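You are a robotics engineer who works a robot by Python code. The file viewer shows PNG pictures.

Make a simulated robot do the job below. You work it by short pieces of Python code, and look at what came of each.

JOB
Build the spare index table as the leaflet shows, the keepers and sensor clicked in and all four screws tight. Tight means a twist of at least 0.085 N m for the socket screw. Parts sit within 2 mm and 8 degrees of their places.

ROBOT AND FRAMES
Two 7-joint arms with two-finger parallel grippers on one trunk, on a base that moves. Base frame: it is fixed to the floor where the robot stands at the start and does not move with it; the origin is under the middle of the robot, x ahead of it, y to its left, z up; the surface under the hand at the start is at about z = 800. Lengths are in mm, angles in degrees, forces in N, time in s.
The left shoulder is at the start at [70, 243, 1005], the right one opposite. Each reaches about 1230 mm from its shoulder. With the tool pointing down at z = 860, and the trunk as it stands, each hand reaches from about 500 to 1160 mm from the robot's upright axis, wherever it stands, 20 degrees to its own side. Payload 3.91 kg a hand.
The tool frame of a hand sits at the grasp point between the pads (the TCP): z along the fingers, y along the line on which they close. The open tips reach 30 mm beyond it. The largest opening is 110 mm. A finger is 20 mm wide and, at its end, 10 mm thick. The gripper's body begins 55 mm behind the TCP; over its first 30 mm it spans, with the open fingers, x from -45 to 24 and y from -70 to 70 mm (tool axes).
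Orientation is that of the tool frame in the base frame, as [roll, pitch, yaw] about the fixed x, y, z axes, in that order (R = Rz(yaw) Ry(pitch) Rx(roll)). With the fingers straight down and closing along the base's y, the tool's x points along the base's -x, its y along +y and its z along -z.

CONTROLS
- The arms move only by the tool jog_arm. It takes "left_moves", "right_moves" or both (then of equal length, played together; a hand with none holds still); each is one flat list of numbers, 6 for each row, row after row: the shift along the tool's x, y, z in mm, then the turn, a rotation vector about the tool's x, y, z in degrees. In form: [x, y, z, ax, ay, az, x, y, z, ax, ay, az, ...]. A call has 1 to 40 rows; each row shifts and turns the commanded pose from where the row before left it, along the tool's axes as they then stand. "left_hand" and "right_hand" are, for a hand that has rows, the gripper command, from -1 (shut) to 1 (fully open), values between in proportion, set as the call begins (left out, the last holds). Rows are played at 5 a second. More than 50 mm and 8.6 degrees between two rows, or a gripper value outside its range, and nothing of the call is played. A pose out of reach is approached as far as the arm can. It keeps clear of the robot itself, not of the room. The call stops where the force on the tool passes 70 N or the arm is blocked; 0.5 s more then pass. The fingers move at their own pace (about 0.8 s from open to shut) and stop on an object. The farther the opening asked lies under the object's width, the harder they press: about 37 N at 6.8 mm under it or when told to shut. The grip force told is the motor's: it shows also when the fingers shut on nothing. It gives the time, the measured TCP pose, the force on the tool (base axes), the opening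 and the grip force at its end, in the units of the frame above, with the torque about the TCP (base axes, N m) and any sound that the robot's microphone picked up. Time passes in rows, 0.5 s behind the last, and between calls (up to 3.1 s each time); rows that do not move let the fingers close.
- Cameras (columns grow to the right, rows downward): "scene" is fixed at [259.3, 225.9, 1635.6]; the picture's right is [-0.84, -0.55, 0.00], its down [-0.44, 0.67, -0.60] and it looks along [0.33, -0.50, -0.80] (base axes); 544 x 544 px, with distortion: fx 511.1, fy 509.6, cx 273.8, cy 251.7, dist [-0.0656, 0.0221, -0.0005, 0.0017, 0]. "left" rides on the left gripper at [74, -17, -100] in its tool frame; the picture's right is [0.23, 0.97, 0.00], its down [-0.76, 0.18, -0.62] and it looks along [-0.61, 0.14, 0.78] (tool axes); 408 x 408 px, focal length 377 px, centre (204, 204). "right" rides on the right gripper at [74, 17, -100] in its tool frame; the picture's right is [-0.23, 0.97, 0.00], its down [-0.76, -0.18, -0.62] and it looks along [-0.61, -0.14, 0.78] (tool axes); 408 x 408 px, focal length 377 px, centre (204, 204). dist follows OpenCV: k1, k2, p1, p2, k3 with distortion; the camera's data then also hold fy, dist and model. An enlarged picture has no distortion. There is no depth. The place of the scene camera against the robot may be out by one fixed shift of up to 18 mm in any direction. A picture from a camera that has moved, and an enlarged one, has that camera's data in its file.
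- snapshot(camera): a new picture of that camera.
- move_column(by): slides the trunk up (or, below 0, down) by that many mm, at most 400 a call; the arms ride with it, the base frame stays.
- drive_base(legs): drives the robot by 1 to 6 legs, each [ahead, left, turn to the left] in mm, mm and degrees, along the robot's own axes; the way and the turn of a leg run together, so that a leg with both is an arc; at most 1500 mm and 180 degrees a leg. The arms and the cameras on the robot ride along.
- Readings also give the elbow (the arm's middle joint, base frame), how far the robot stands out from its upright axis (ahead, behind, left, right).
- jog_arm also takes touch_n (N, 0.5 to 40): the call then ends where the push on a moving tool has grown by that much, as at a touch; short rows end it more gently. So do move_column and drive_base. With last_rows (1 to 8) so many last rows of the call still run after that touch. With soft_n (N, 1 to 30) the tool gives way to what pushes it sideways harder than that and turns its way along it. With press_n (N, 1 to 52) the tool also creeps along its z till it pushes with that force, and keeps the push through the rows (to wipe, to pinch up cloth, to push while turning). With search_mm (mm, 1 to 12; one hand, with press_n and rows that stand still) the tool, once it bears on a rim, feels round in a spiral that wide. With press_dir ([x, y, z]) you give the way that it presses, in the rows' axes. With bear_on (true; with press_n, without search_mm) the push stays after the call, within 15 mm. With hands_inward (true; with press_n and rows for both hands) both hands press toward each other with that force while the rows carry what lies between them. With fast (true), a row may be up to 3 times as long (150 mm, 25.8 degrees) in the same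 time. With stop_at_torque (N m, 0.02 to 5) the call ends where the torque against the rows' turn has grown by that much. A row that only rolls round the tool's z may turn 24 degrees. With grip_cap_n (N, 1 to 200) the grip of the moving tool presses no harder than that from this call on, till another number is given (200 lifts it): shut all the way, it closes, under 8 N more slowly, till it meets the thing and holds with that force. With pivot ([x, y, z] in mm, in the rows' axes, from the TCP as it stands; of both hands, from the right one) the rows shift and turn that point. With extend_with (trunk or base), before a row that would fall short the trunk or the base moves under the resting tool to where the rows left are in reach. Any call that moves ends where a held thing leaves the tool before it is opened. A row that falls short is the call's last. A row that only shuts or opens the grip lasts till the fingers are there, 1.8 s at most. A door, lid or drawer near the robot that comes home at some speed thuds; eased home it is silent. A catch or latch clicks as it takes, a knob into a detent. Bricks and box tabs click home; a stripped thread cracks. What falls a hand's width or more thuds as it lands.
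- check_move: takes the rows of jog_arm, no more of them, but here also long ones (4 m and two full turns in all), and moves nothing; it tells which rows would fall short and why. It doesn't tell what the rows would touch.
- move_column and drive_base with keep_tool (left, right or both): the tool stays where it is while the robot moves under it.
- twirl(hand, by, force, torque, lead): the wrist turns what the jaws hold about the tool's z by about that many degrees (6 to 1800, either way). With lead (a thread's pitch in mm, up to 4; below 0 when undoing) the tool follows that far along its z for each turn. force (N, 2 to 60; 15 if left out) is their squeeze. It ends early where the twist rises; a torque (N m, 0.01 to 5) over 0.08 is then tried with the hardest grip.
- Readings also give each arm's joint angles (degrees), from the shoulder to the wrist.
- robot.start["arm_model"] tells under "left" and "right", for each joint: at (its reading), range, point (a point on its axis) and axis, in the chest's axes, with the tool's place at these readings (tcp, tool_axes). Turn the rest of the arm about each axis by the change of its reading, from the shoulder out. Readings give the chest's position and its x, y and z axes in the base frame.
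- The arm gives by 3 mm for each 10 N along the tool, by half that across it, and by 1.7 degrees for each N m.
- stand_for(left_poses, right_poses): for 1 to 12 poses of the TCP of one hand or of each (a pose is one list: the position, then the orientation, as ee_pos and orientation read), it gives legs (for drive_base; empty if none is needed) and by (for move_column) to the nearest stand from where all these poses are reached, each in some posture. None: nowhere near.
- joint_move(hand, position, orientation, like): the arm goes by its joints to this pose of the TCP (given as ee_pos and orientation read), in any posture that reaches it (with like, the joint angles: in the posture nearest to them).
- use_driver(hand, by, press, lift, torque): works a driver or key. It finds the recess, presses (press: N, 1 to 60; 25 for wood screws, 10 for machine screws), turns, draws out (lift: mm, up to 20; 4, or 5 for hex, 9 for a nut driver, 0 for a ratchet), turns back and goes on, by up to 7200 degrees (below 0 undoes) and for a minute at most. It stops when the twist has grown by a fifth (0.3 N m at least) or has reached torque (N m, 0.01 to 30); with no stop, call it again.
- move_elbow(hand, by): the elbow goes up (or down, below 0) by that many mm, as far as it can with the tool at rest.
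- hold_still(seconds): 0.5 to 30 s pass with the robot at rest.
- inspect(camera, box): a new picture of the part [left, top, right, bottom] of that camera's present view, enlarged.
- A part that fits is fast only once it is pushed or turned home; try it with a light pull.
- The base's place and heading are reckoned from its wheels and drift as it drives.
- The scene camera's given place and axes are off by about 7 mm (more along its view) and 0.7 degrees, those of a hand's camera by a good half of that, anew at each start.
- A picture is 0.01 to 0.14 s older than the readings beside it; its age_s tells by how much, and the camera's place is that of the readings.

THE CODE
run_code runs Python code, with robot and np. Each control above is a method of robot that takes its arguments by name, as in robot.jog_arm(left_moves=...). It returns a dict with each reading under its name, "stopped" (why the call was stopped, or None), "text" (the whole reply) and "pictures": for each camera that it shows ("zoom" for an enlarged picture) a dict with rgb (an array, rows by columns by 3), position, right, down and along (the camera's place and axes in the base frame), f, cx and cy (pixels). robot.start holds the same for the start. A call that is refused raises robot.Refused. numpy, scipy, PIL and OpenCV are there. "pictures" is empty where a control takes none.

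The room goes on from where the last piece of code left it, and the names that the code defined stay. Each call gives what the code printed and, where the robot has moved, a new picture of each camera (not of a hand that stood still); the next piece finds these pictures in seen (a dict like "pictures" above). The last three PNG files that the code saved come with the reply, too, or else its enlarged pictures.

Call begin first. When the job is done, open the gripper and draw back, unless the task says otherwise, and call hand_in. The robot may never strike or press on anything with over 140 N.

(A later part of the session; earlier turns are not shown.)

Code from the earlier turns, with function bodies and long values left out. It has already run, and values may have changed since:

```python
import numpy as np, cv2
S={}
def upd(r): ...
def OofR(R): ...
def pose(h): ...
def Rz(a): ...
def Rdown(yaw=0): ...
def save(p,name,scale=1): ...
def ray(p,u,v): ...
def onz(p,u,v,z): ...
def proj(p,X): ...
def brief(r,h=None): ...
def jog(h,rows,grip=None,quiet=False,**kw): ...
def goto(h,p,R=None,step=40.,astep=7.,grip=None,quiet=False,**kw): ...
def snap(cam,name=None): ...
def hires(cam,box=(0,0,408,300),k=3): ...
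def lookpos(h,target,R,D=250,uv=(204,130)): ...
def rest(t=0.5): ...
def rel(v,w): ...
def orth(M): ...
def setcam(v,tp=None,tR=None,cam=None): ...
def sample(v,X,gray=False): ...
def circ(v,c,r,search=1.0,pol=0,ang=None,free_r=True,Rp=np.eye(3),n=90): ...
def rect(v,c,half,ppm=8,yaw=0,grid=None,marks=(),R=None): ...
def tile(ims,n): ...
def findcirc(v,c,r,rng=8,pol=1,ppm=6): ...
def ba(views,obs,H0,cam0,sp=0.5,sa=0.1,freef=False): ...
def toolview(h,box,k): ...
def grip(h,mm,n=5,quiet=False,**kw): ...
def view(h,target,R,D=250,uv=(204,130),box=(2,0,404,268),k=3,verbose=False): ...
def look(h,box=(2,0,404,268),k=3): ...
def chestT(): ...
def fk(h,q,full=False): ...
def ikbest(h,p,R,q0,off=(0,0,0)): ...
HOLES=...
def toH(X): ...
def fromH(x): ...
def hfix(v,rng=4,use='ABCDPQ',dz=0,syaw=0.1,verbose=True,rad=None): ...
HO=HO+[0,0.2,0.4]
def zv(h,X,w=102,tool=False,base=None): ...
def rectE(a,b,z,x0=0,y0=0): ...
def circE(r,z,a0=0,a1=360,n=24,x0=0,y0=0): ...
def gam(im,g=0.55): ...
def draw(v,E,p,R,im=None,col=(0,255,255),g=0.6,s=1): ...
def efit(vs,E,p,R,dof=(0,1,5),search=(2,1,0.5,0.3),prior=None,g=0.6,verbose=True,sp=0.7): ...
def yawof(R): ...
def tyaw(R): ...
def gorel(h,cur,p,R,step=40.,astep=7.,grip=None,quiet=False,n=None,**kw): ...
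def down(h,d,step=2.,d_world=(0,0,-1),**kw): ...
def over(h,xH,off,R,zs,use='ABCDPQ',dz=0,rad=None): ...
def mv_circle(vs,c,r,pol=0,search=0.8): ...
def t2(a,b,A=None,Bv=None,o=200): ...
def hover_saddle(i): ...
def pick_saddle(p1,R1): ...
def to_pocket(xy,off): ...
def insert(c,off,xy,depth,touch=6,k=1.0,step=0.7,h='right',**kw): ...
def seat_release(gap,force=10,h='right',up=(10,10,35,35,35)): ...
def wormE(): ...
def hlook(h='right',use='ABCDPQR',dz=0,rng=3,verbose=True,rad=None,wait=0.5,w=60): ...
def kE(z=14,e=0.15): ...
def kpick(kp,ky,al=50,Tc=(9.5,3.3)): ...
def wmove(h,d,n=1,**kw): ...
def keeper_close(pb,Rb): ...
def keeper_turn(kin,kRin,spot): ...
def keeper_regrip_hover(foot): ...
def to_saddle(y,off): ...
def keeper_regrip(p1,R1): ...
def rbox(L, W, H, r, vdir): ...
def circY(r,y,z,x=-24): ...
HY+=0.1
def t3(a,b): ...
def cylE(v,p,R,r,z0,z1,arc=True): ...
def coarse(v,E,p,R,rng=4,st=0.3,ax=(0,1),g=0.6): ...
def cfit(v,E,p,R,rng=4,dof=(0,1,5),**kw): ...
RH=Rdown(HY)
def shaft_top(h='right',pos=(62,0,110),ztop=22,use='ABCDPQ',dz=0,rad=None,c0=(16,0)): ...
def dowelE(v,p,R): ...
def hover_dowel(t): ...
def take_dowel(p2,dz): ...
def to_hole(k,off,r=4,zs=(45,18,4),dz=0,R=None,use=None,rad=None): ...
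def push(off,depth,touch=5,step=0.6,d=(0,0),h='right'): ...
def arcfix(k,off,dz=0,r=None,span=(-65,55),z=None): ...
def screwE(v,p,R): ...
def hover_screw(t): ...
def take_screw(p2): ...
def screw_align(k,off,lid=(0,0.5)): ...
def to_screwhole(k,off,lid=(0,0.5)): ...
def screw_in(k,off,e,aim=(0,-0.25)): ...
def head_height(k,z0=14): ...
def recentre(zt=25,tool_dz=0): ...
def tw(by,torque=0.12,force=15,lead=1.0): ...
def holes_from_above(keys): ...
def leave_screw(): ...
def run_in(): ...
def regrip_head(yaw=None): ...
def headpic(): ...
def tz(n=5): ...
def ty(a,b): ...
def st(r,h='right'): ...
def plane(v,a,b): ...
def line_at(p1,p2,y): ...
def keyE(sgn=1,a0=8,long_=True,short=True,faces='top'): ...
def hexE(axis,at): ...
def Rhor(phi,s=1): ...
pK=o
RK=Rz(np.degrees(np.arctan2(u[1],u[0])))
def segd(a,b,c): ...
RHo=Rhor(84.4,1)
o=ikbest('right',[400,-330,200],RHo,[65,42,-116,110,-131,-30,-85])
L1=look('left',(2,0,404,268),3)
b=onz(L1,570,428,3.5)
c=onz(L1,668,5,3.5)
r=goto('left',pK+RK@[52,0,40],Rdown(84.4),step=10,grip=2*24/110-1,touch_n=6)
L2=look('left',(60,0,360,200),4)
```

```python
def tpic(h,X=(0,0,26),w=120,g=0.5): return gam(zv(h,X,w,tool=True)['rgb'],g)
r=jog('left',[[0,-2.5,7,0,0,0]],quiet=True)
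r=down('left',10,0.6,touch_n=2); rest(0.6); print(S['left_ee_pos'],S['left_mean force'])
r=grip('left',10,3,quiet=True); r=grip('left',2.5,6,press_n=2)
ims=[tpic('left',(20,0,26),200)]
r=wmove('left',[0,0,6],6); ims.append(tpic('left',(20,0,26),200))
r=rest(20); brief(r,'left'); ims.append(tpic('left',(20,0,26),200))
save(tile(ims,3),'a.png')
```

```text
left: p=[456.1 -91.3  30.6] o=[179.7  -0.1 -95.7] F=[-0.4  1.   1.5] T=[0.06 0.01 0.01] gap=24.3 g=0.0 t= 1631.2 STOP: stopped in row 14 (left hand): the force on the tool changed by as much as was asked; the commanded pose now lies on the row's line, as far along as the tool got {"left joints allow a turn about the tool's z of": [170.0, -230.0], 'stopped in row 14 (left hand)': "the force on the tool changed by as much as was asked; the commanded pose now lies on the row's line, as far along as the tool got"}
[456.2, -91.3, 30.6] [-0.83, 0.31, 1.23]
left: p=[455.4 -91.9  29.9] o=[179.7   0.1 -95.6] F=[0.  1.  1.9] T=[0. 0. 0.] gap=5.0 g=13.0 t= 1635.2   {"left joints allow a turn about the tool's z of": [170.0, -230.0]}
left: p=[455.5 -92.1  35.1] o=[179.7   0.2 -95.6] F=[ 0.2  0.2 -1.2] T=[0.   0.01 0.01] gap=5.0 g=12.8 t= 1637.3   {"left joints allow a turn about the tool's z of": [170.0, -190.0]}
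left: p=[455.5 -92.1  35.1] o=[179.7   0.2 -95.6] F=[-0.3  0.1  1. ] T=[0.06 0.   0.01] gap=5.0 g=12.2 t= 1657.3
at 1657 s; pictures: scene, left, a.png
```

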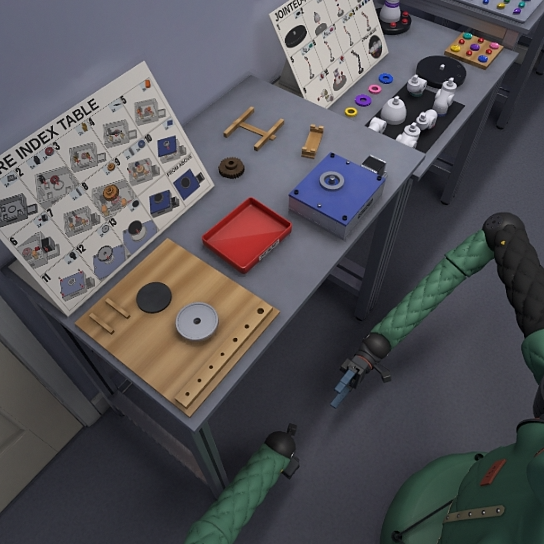

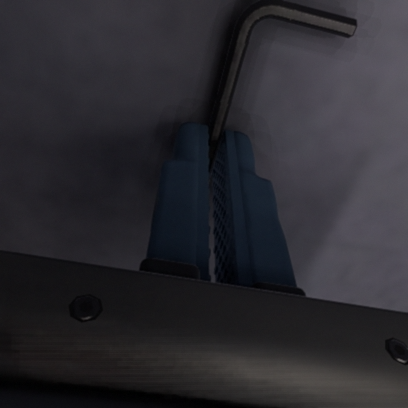

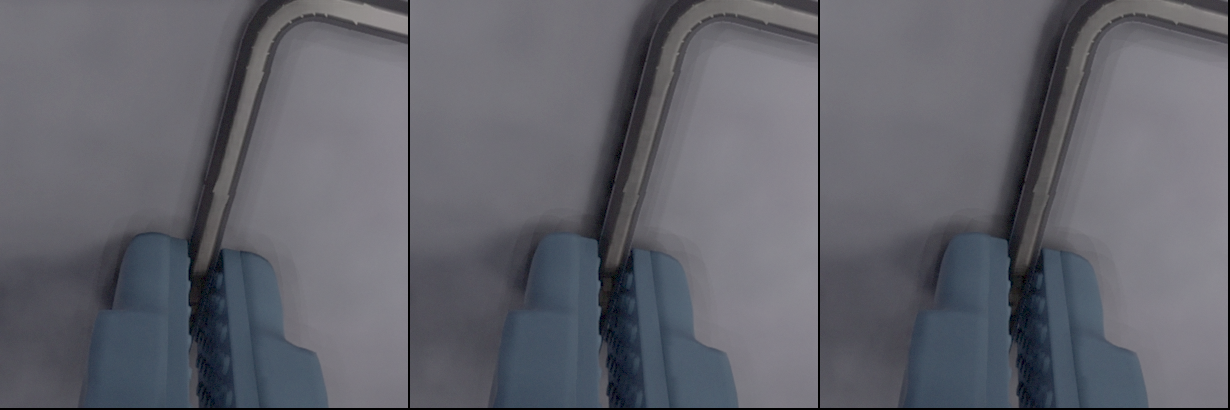

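```python
u=RK[:,0]
r=goto('right',pK-u*75+[0,0,105],RHo,step=20,grip=2*26/110-1,touch_n=8); print(r['right_elbow'],r['right_joint angles'])
r=wmove('left',[0,0,15],8); ims=[tpic('left',(20,0,26),200)]
r=rest(5); ims.append(tpic('left',(20,0,26),200))
if r['left_finger_gap']>4.2:
    r=wmove('left',[0,0,85],20); ims.append(tpic('left',(20,0,26),200))
save(tile(ims,3),'a.png')
K2=look('right',(60,0,360,200),4); save(gam(K2['rgb'],0.55),'b.png'); print(S['left_finger_gap'])
```

```text
right: p=[ 441.3 -217.4  107.9] o=[ 89.8  -0.1 174.7] F=[ 0.4  0.1 -1. ] T=[ 0.01 -0.02  0.02] gap=25.6 g=0.1 t= 1663.8   {"right joints allow a turn about the tool's z of": [260.0, -110.0]}
[287.3, -785.4, 413.2] [65.6, 46.2, -116.4, 106.1, -140.7, -35.8, -76.8]
left: p=[455.8 -90.7  50.7] o=[179.7   0.2 -95.6] F=[-1.1  0.5 -1.1] T=[0.   0.01 0.02] gap=5.0 g=12.7 t= 1665.6   {"left joints allow a turn about the tool's z of": [170.0, -190.0]}
left: p=[457.  -89.7 134.7] o=[179.7   0.2 -95.6] F=[-0.1 -0.6  0.3] T=[ 0.01 -0.03 -0.01] gap=5.0 g=12.9 t= 1675.0   {"left joints allow a turn about the tool's z of": [170.0, -190.0]}
5.0
at 1675 s; pictures: scene, right, left, a.png, b.png
```

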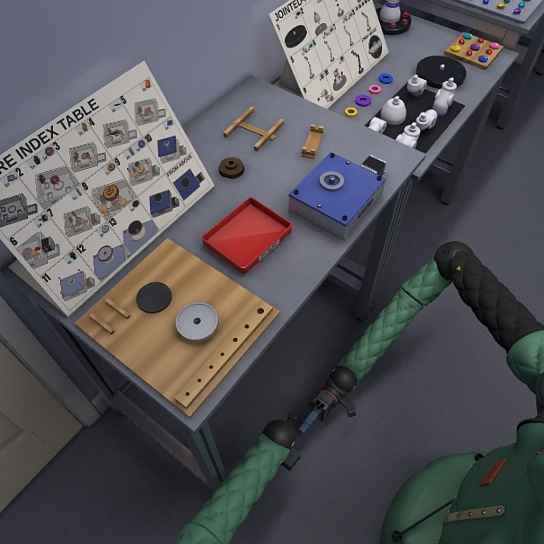

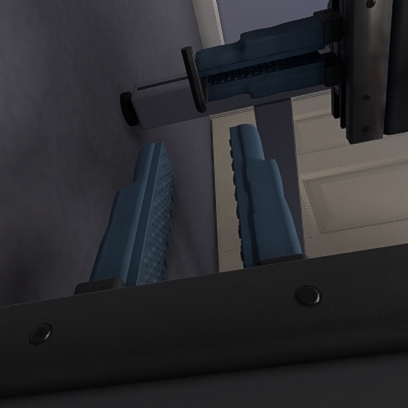

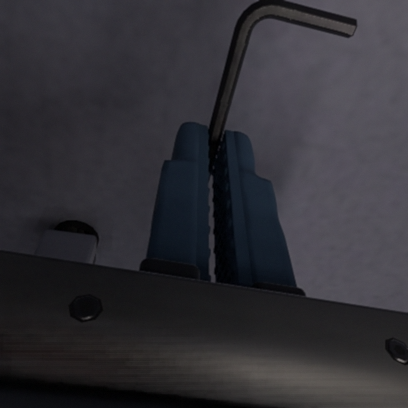

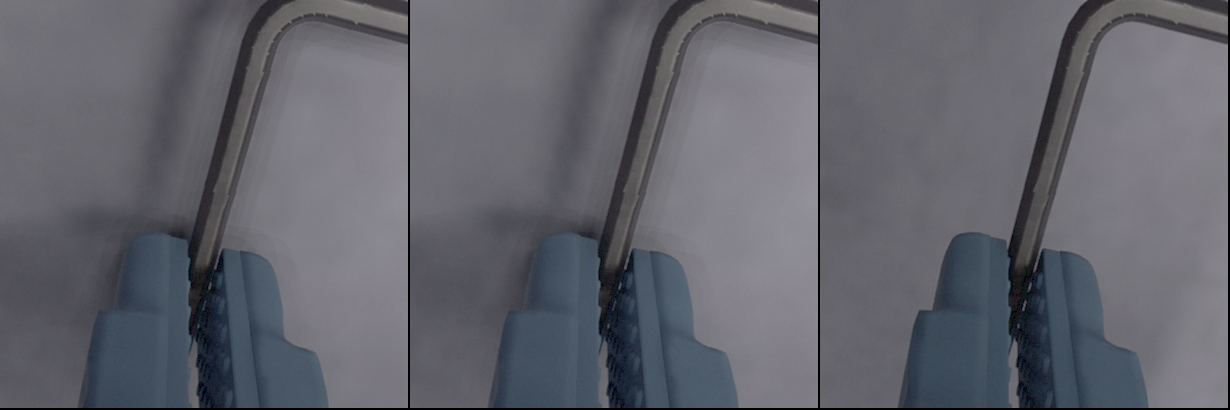

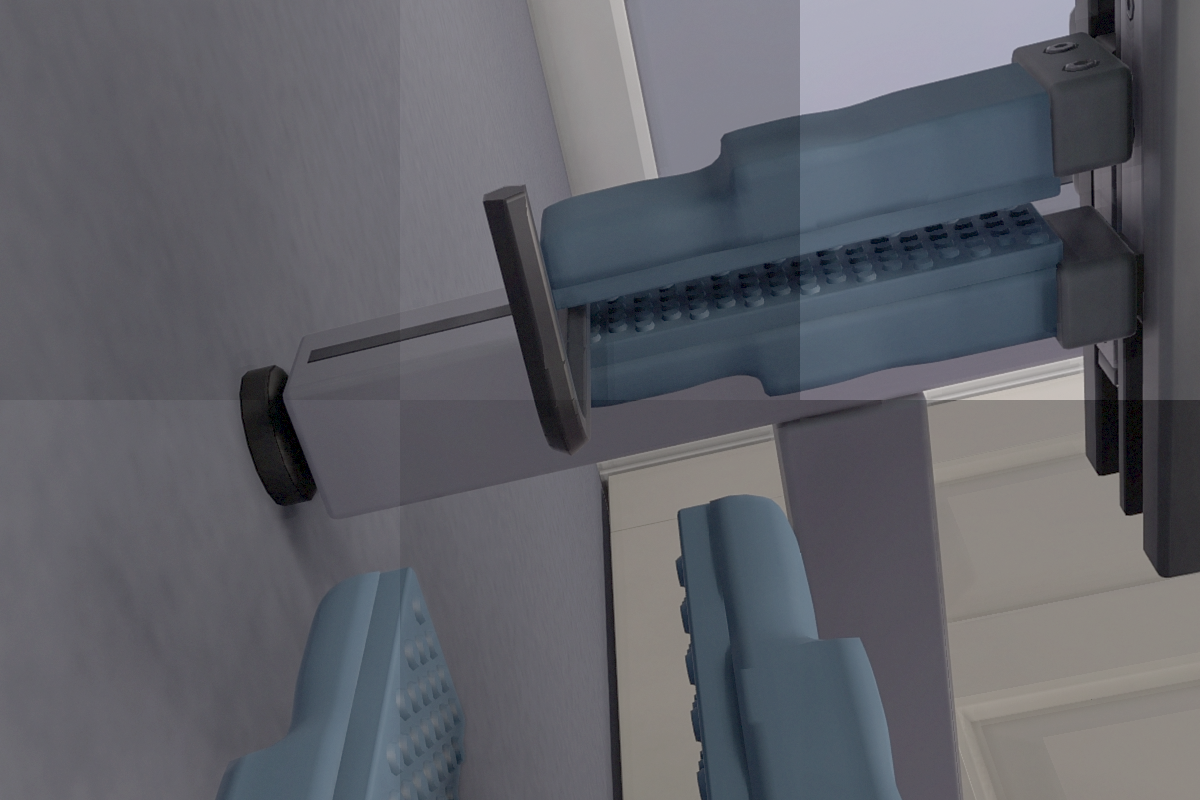

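```python
pl,Rl=pose('left'); pr,Rr=pose('right')
L3=toolview('left',(150,0,400,170),4); save(gam(L3['rgb'],0.55),'c.png')
o_=pl+Rl@[52,0,27.5]; print('bend by left pose',o_,'in right tool',Rr.T@(o_-pr))
st_=pl+Rl@[52,32.7,27.5]; print(proj(K2,st_),proj(K2,o_),proj(K2,pl+Rl@[10,0,27.5]), proj(K2,pl+Rl@[8,2.5,30]))
tg=o_-RHo@[-2,0,22]
r=goto('right',tg,RHo,step=5,touch_n=2)
K3=look('right',(60,0,360,200),4); save(gam(K3['rgb'],0.55),'b.png'); print(S['left_finger_gap'])
L4=toolview('left',(100,0,400,200),4); save(gam(L4['rgb'],0.55),'a.png')
```

```text
bend by left pose [ 451.79 -141.44  107.12] in right tool [-3.31 -0.91 76.79]
[[504.17 199.53]] [[568.77 454.89]] [[571.26 336.4 ]] [[551.57 319.47]]
right: p=[ 447.3 -161.3  107.3] o=[ 89.9   0.  174. ] F=[ 0.5  0.1 -0.4] T=[-0.01  0.   -0.04] gap=25.6 g=0.1 t= 1678.7   {"right joints allow a turn about the tool's z of": [270.0, -110.0]}
5.0
at 1679 s; pictures: scene, right, c.png, b.png, a.png
```

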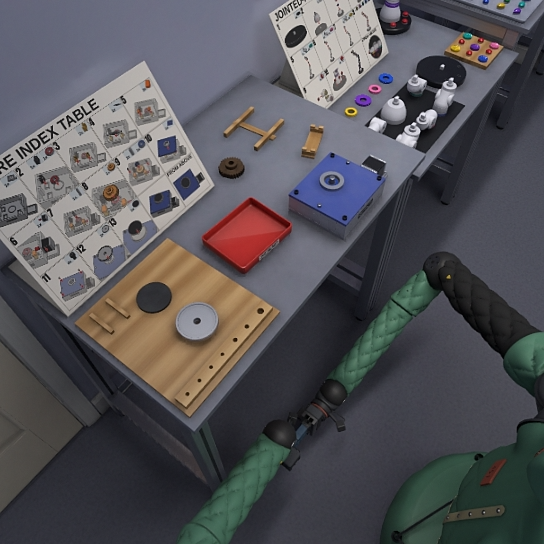

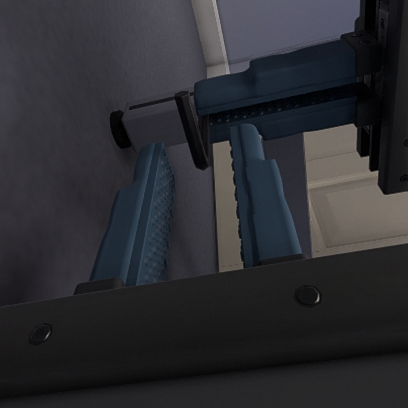

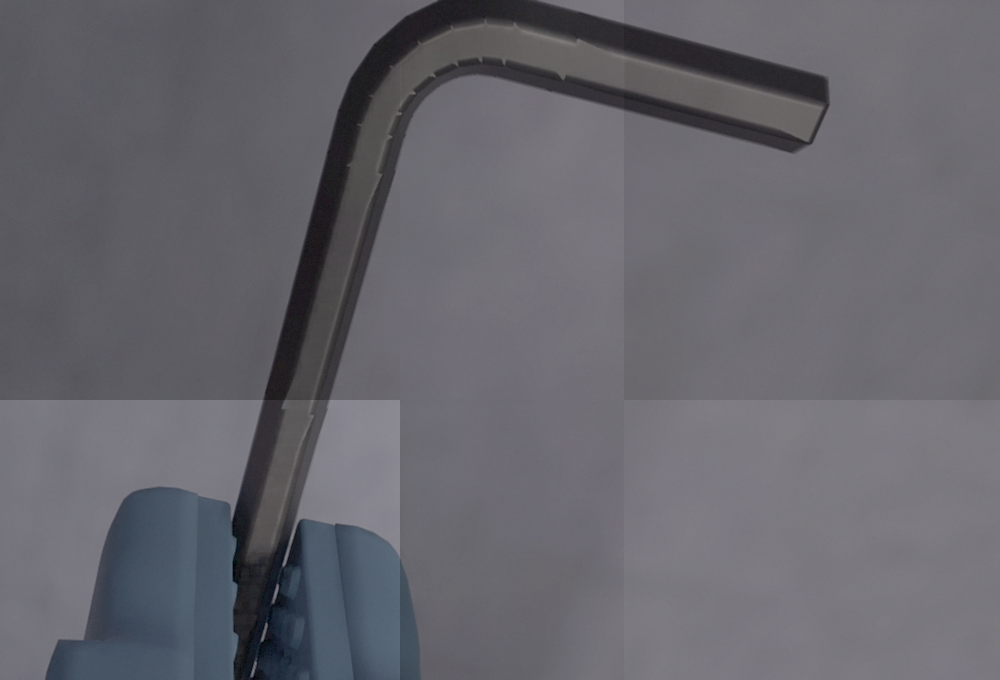

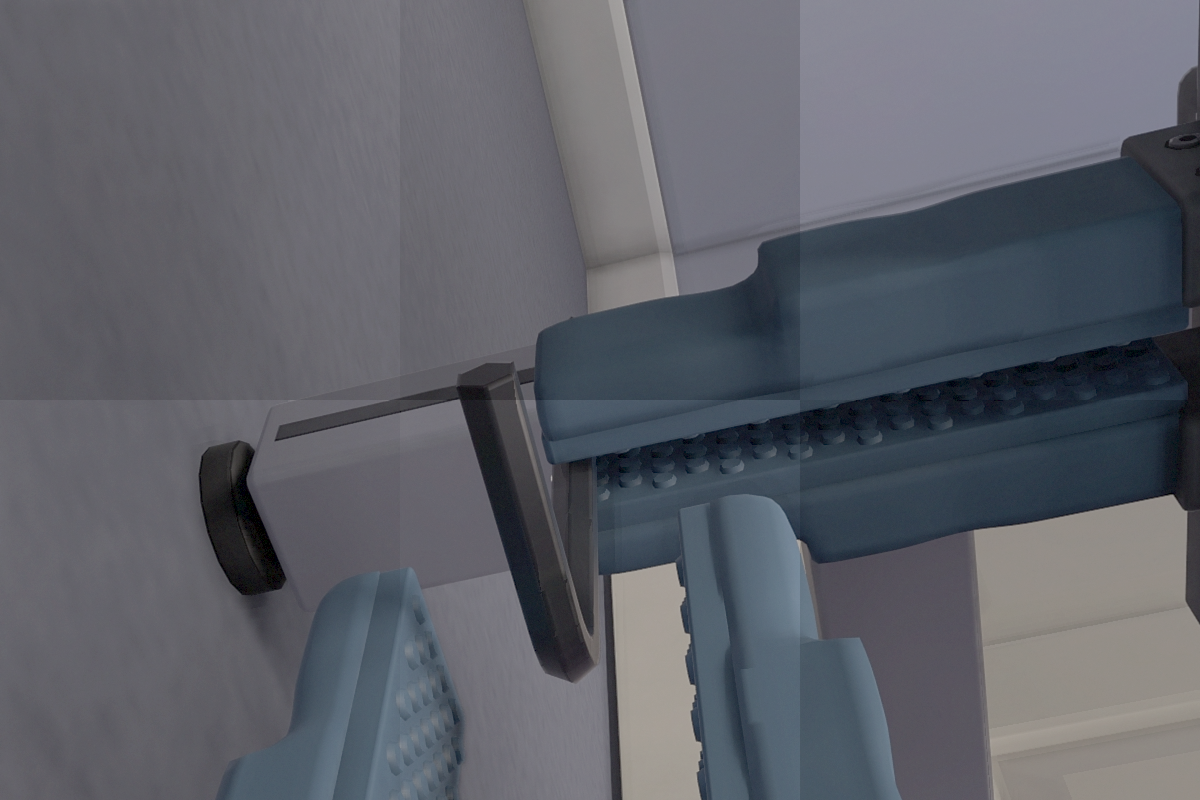

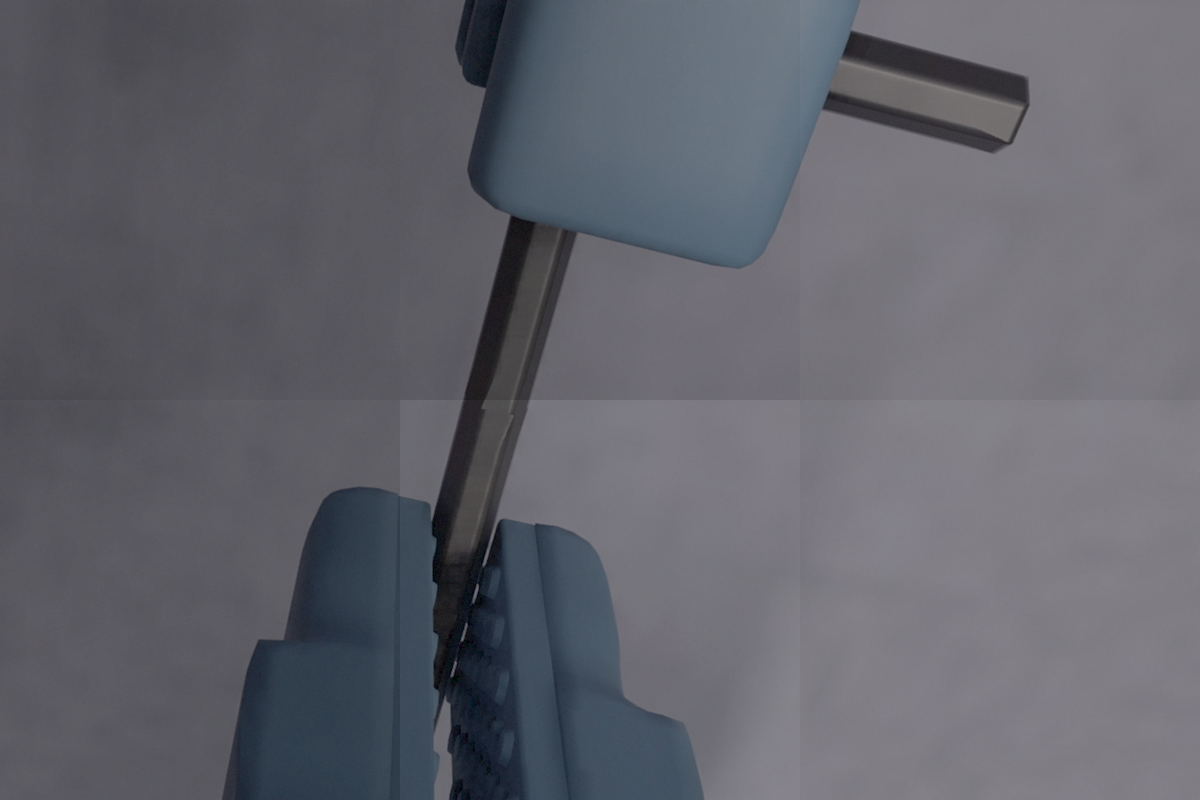

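```python
tg=o_-RHo@[-3.5,0,6]
r=goto('right',tg,RHo,step=3,touch_n=2)
a=tpic('right',(5,0,10),160)
r=grip('right',11,3,quiet=True); b=tpic('right',(5,0,10),160)
r=grip('right',2.0,6); c=tpic('right',(5,0,10),160)
save(tile([a,b,c],3),'a.png'); brief(r)
```

```text
right: p=[ 447.7 -148.5  105.8] o=[ 90.3   0.2 174.6] F=[-0.9  0.1 -0.5] T=[ 0.02 -0.01 -0.01] gap=25.6 g=0.1 t= 1681.3   {"right joints allow a turn about the tool's z of": [270.0, -110.0]}
right: p=[ 448.  -148.6  105.5] o=[ 90.    0.1 174.6] F=[0.1 0.4 1.8] T=[ 0.16 -0.02 -0.01] gap=4.3 g=36.5 t= 1683.9   {"right joints allow a turn about the tool's z of": [270.0, -110.0]}
left: p=[457.  -89.7 134.3] o=[179.7   0.1 -95.6] F=[-0.9  0.  -1.9] T=[-0.03  0.    0.04] gap=5.0 g=13.1 | right: p=[ 448.  -148.6  105.5] o=[ 90.    0.1 174.6] F=[0.1 0.4 1.8] T=[ 0.16 -0.02 -0.01] gap=4.3 g=36.5 t= 1683.9   {"right joints allow a turn about the tool's z of": [270.0, -110.0]}
at 1684 s; pictures: scene, right, a.png
```

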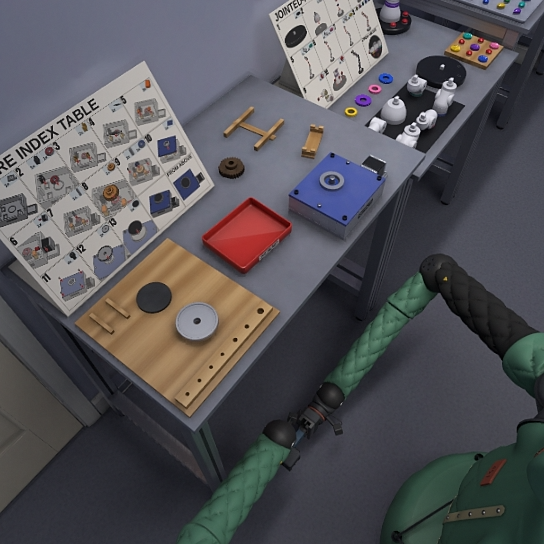

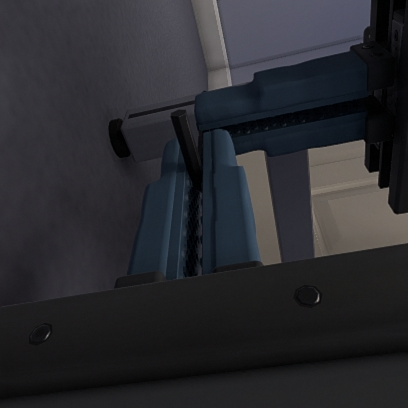

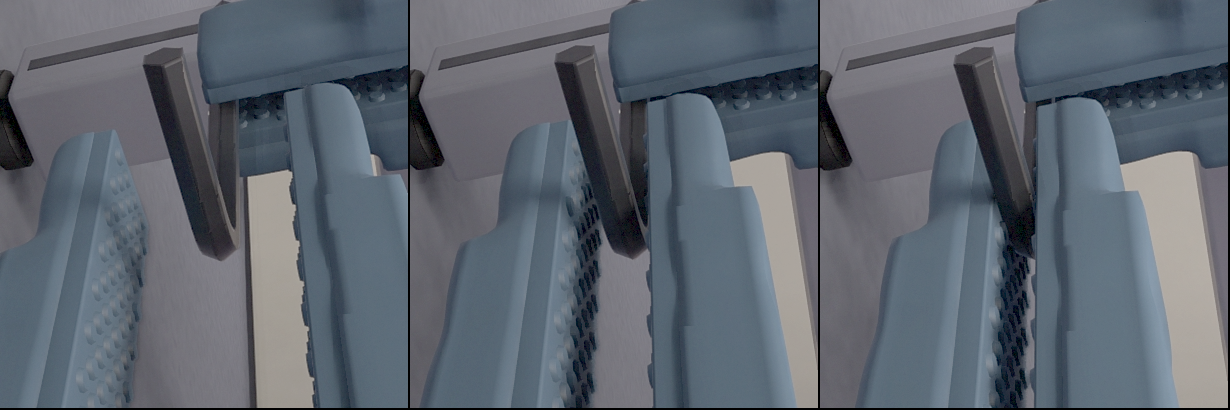

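```python
r=grip('left',24,4); r=wmove('left',[0,0,25],4,quiet=True)
r=jog('right',[[0]*6]*3,grip=-1.0)
L5=look('left',(100,0,400,200),4); save(gam(L5['rgb'],0.55),'a.png')
r=wmove('left',[-30,50,110],6)
rest(1); T1=toolview('right',(140,50,276,186),6); save(gam(T1['rgb'],0.55),'b.png')
```

```text
left: p=[457.3 -89.8 135. ] o=[179.6   0.1 -95.6] F=[-0.3 -1.  -0.5] T=[ 0.03 -0.01  0.02] gap=24.0 g=0.0 t= 1685.3   {"left joints allow a turn about the tool's z of": [170.0, -190.0]}
right: p=[ 448.5 -147.5  105.9] o=[ 90.2   0.1 174.6] F=[-0.2  0.2  0.9] T=[-0.03  0.02  0.01] gap=4.3 g=37.0 t= 1687.3   {"right joints allow a turn about the tool's z of": [270.0, -110.0]}
left: p=[425.2 -39.3 268.3] o=[179.7   0.1 -95.6] F=[-0.1 -0.3  0.1] T=[ 0.01  0.01 -0.01] gap=24.0 g=0.1 t= 1689.4   {"left joints allow a turn about the tool's z of": [160.0, -180.0]}
at 1690 s; pictures: scene, left, a.png, b.png
```

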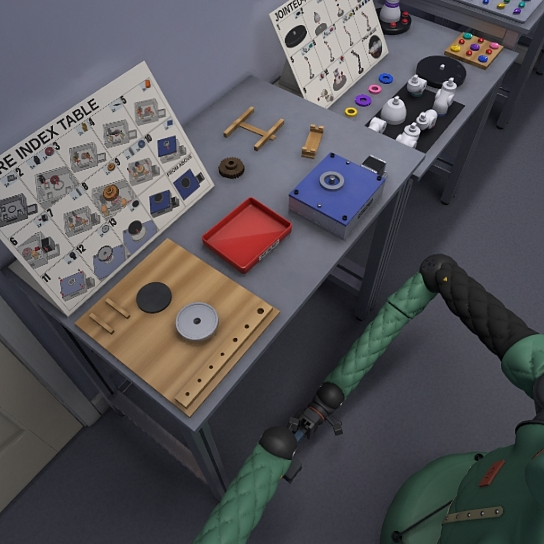

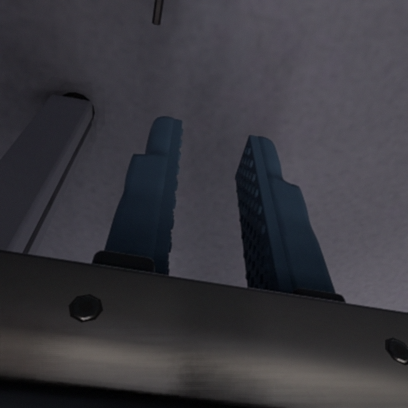

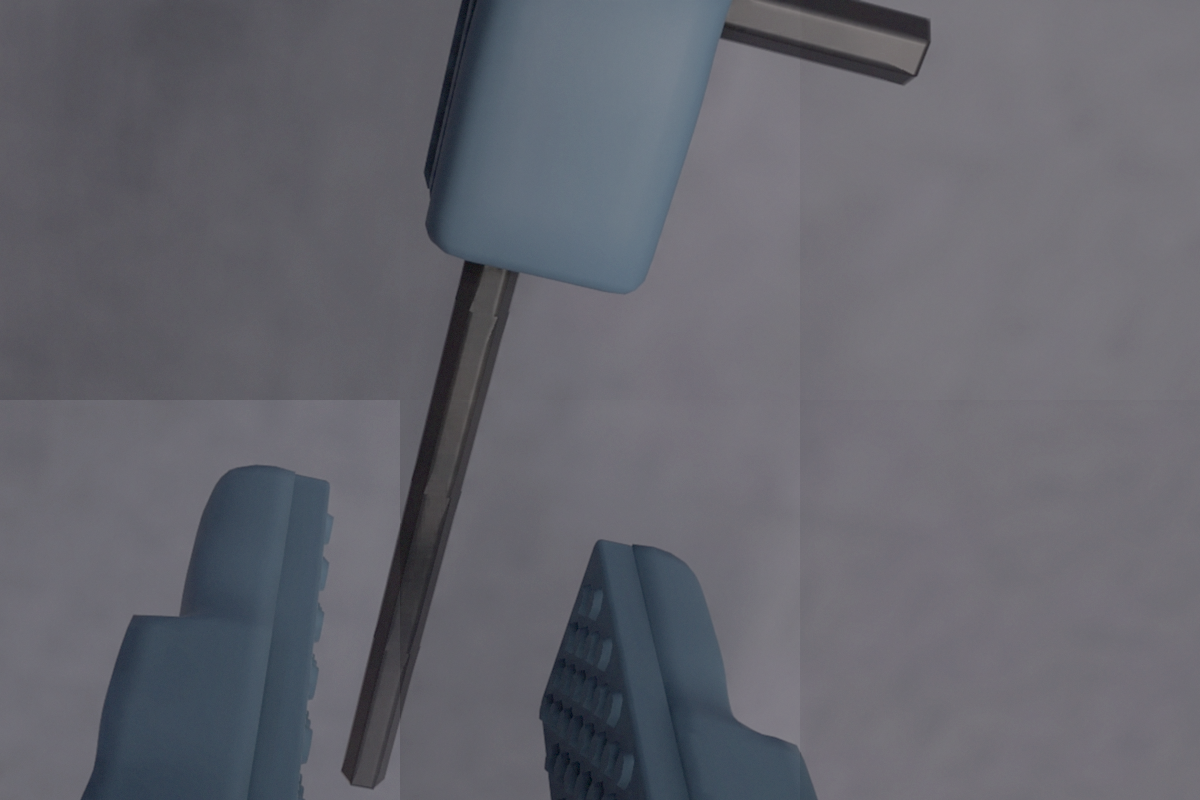

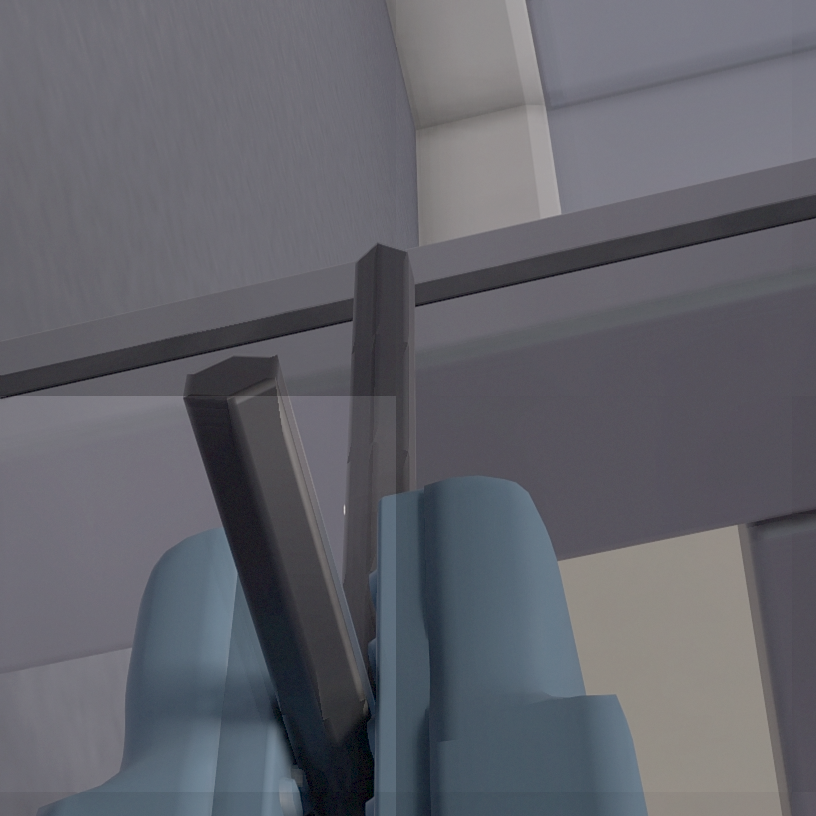

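```python
def ony(v,u_,w_,y=0):
    o,d=ray(v,u_,w_); return o+d*(y-o[1])/d[1]
print('tip corner',ony(T1,379,243),'short corner',ony(T1,231,402),ony(T1,232,356))
r=goto('left',[330,100,450],Rdown(30),step=25,grip=1.0); print(r['left_elbow'],r['left_joint angles'])
r=goto('right',[350,-330,330],RHo,step=20); print(r['right_elbow'],r['right_joint angles'])
o=ikbest('right',[330,-430,400],Rdown(0),[80,60,-110,125,-100,80,-90]); print(o)
```

```text
tip corner [ -1.23   0.   102.52] short corner [30.19  0.    3.54] [30.86  0.    7.76]
left: p=[330.8 100.4 449.9] o=[-179.7   -0.1 -150.1] F=[-0.3 -0.2  0. ] T=[0.01 0.03 0.01] gap=110.3 g=0.1 t= 1692.9   {"left joints allow a turn about the tool's z of": [90.0, -250.0]}
[132.9, 563.2, 687.6] [119.3, 69.3, -113.7, 143.6, -81.3, 84.0, -78.3]
right: p=[ 350.9 -329.5  331.4] o=[ 90.   -0.3 174.5] F=[-0.1 -0.3  0. ] T=[ 0.02 -0.02 -0.02] gap=4.3 g=37.4 t= 1696.5   {"right joints allow a turn about the tool's z of": [240.0, -120.0]}
[137.3, -919.1, 564.4] [87.7, 71.3, -124.5, 133.0, -151.7, -29.8, -59.5]
(array([ 103.76,   67.32, -105.69,  143.14,  -89.1 ,   83.93, -104.93]), np.float64(0.8565393575867972), 4, array([ 166.34, -900.13,  642.18]), np.float64(0.03835862816015356))
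at 1696 s; pictures: scene, right, left
```

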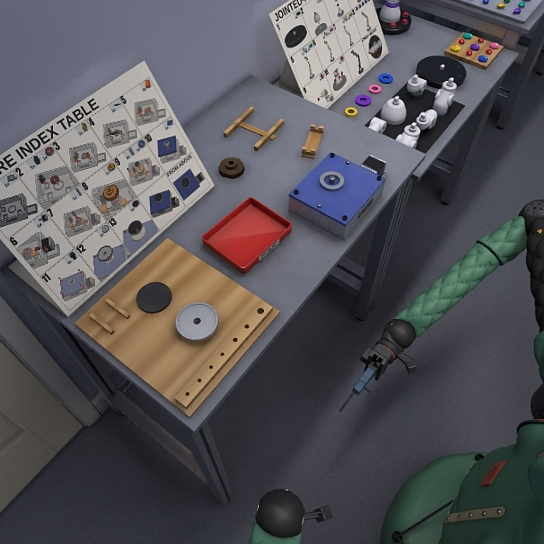

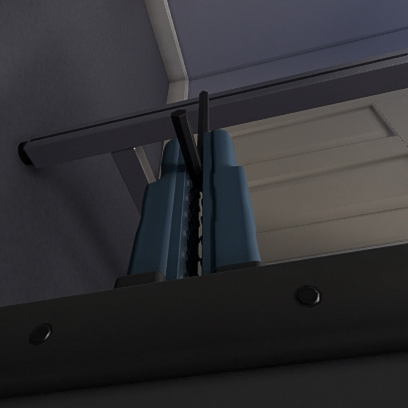

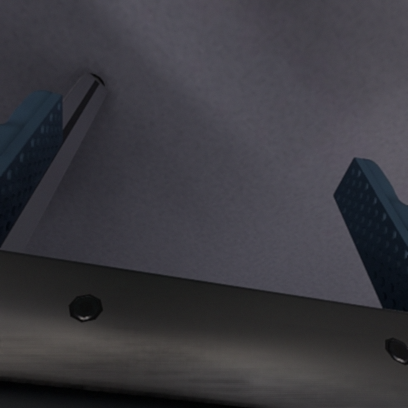

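```python
o=ikbest('right',[345,-400,290],Rdown(0),[80,60,-110,125,-100,80,-90]); print(o)
r=upd(robot.joint_move(hand='right',position=[345,-400,290],orientation=list(OofR(Rdown(0))),like=list(o[0]))); brief(r,'right'); print(r['right_elbow'],r['right_joint angles'],r['stands out'])
assert r['right_finger_gap']>3.8 and not r['stopped']
r=upd(robot.move_column(by=250,touch_n=10)); brief(r); assert not r['stopped']
r=upd(robot.move_column(by=235,touch_n=10)); brief(r); print(r['chest position'],r['left_elbow'],r['right_elbow'])
```

```text
(array([  87.57,   61.79, -104.29,  139.51, -103.28,   80.21, -100.99]), np.float64(4.493286930237758), 4, array([ 216.12, -874.59,  573.19]), np.float64(0.035958771537330333))
right: p=[ 345.  -400.   289.9] o=[-179.8    0.  -179.9] F=[-0.3 -0.1  0.2] T=[0.   0.02 0.  ] gap=4.3 g=36.3 t= 1700.5   
[213.6, -878.9, 560.5] [85.3, 62.3, -100.8, 140.6, -103.5, 82.2, -100.7] [533.0, 270.0, 818.0, 786.0]
left: p=[330.8 101.3 700.1] o=[-179.8   -0.1 -150. ] F=[ 0.  -0.3  0.7] T=[-0.01  0.02 -0.01] gap=110.3 g=0.1 | right: p=[ 345.7 -400.1  540.3] o=[-179.9    0.1 -179.9] F=[ 0.5  0.  -0.1] T=[-0.05  0.01 -0.02] gap=4.3 g=37.3 t= 1716.6   
left: p=[331.4 100.1 936. ] o=[-179.8   -0.1 -150. ] F=[-1.1 -0.2 -0.6] T=[0.   0.   0.01] gap=110.3 g=0.1 | right: p=[ 345.  -399.9  774.9] o=[-179.8    0.1 -179.9] F=[ 0.   0.  -0.3] T=[0.   0.   0.02] gap=4.3 g=36.9 t= 1731.8   
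[-130.6, -173.4, 1072.2] [134.3, 562.6, 1174.1] [217.3, -878.8, 1043.7]
at 1732 s; pictures: scene, right, left
```

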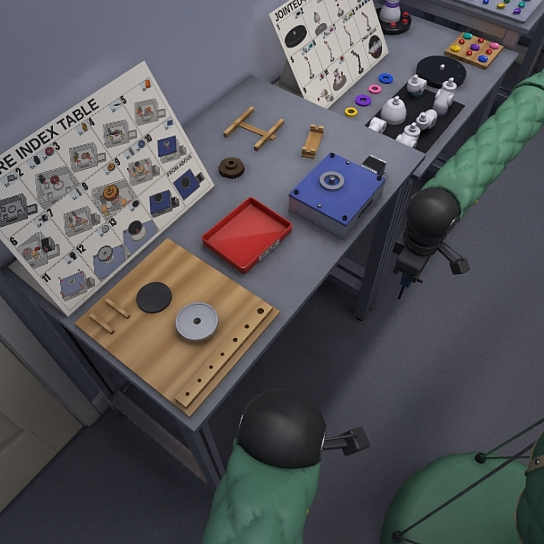

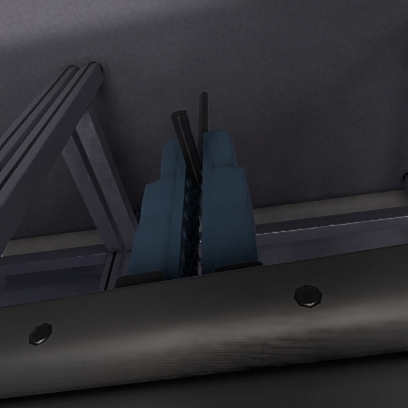

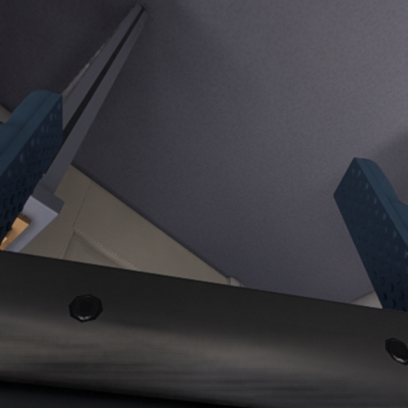

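```python
r=upd(robot.move_column(by=110)); print(r['chest position'])
r=goto('left',[430,330,1200],Rdown(0),step=30); print(r['left_elbow'],r['left_joint angles'])
r=goto('right',[380,-420,1040],Rdown(0),step=25,quiet=True); st(r)
r=goto('right',fromH([-20,0,190]),RH,step=25); print(r['right_elbow'],r['right_joint angles'])
H1=look('right',(2,0,404,268),3); im=gam(H1['rgb'],0.6)
E=[]
for k in 'ABCD': E+=circE(5,12,x0=HOLES[k][0][0],y0=HOLES[k][0][1])
E+=circE(25.7,14,x0=16,y0=0,n=48)+rectE(140,160,6,0,0.4)
save(draw(H1,E,HO,Rz(HY)),'a.png')
```

```text
[-128.9, -174.5, 1184.9]
left: p=[ 429.3  330.  1201.9] o=[ 179.9   -0.1 -179.9] F=[-0.6 -0.2 -0.1] T=[ 0.    0.   -0.02] gap=110.3 g=0.1 t= 1736.9   {"left joints allow a turn about the tool's z of": [30.0, -310.0]}
[25.4, 598.0, 1245.2] [124.3, 82.3, -102.5, 119.6, -75.4, 106.1, -141.1]
None {} p [379.8, -422.8, 1039.4] el [192.9, -891.8, 1218.1] J [96.9, 65.2, -91.4, 138.4, -84.5, 90.6, -106.8] F [-0.3, -0.1, -0.3] gap 4.3
right: p=[ 532.5 -464.6 1037.5] o=[-179.8    0.1  176.5] F=[ 0.2 -0.1 -0.6] T=[0.   0.01 0.01] gap=4.3 g=37.4 t= 1741.3   {"right joints allow a turn about the tool's z of": [290.0, -50.0]}
[226.3, -870.5, 1218.6] [97.3, 60.7, -93.1, 118.9, -85.8, 91.0, -118.3]
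at 1742 s; pictures: scene, right, left, a.png
```

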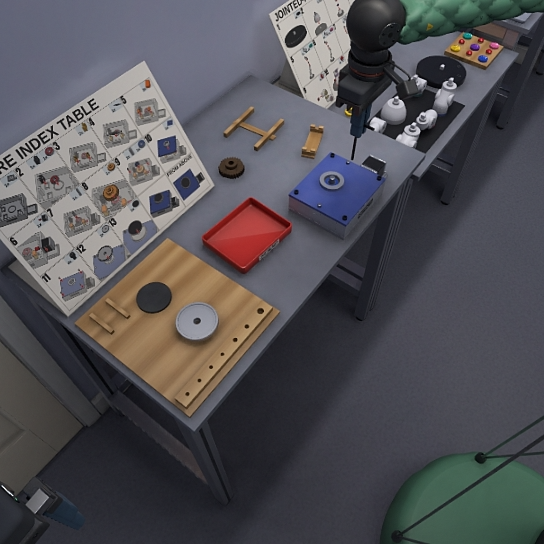

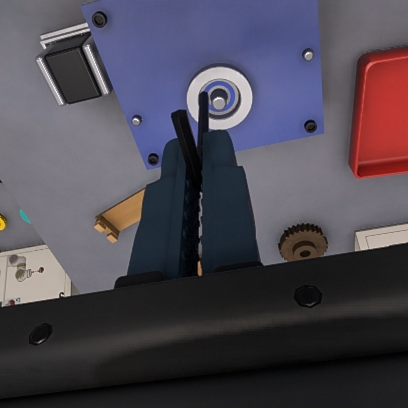

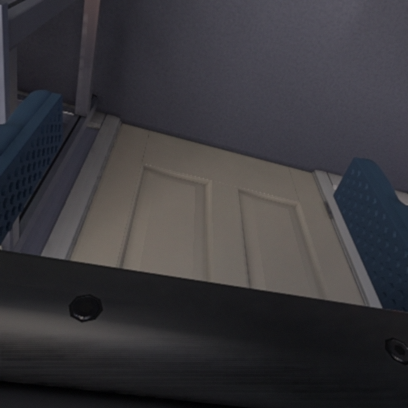

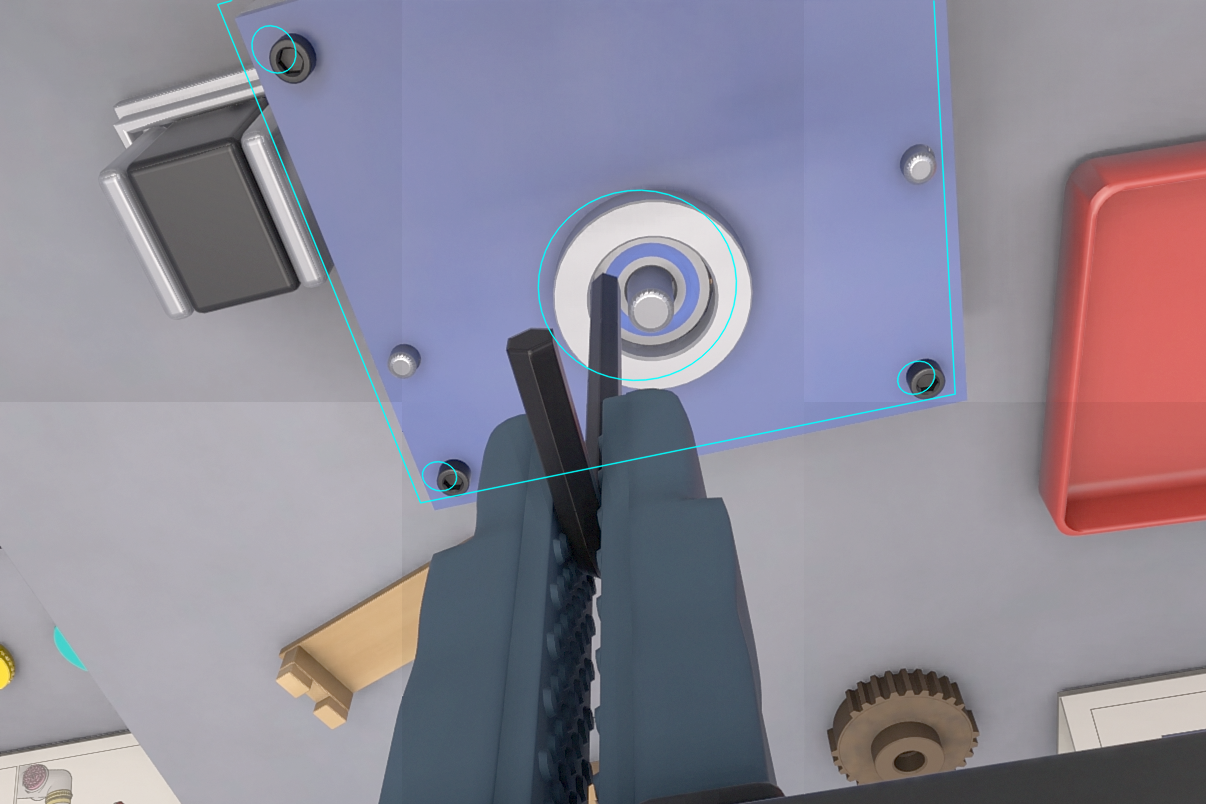

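```python
HO_old,HY_old=HO.copy(),HY
EL=[]
for k in 'ABCD': EL+=circE(5,11.7,x0=HOLES[k][0][0],y0=HOLES[k][0][1])
EL+=circE(25.7,14,x0=16,y0=0,n=48)+circE(17.3,14,x0=16,y0=0,n=48)+rectE(140,160,6,0,0.4)
p1,R1=cfit(H1,EL,HO,Rz(HY),rng=7,dof=(0,1,5)); p1,R1=efit(H1,EL,p1,R1,dof=(0,1,2,5),search=(0.6,0.4))
save(draw(H1,EL,p1,R1),'a.png')
r=goto('right',fromH([-70,10,190]),RH,step=25,quiet=True)
H2=look('right',(2,0,404,268),3)
p2,R2=cfit(H2,EL,p1,R1,rng=3,dof=(0,1,5)); p2,R2=efit(H2,EL,p2,R2,dof=(0,1,2,5),search=(0.6,0.4))
save(draw(H2,EL,p2,R2),'b.png')
```

```text
fit dx [-0.14  0.01  0.    0.    0.    0.33] inl 0.81 p [ 556.72 -463.92  847.22] o [ 0.    0.   -3.18]
fit dx [-0.09  0.    0.06  0.    0.   -0.01] inl 0.69 p [ 556.63 -463.91  847.28] o [ 0.    0.   -3.19]
fit dx [-0.18  0.4   0.    0.    0.   -0.05] inl 0.62 p [ 556.39 -465.    847.28] o [ 0.    0.   -3.24]
fit dx [-0.56 -0.31  1.88  0.    0.    0.02] inl 0.76 p [ 555.81 -465.29  849.16] o [ 0.    0.   -3.22]
at 1744 s; pictures: scene, right, a.png, b.png
```

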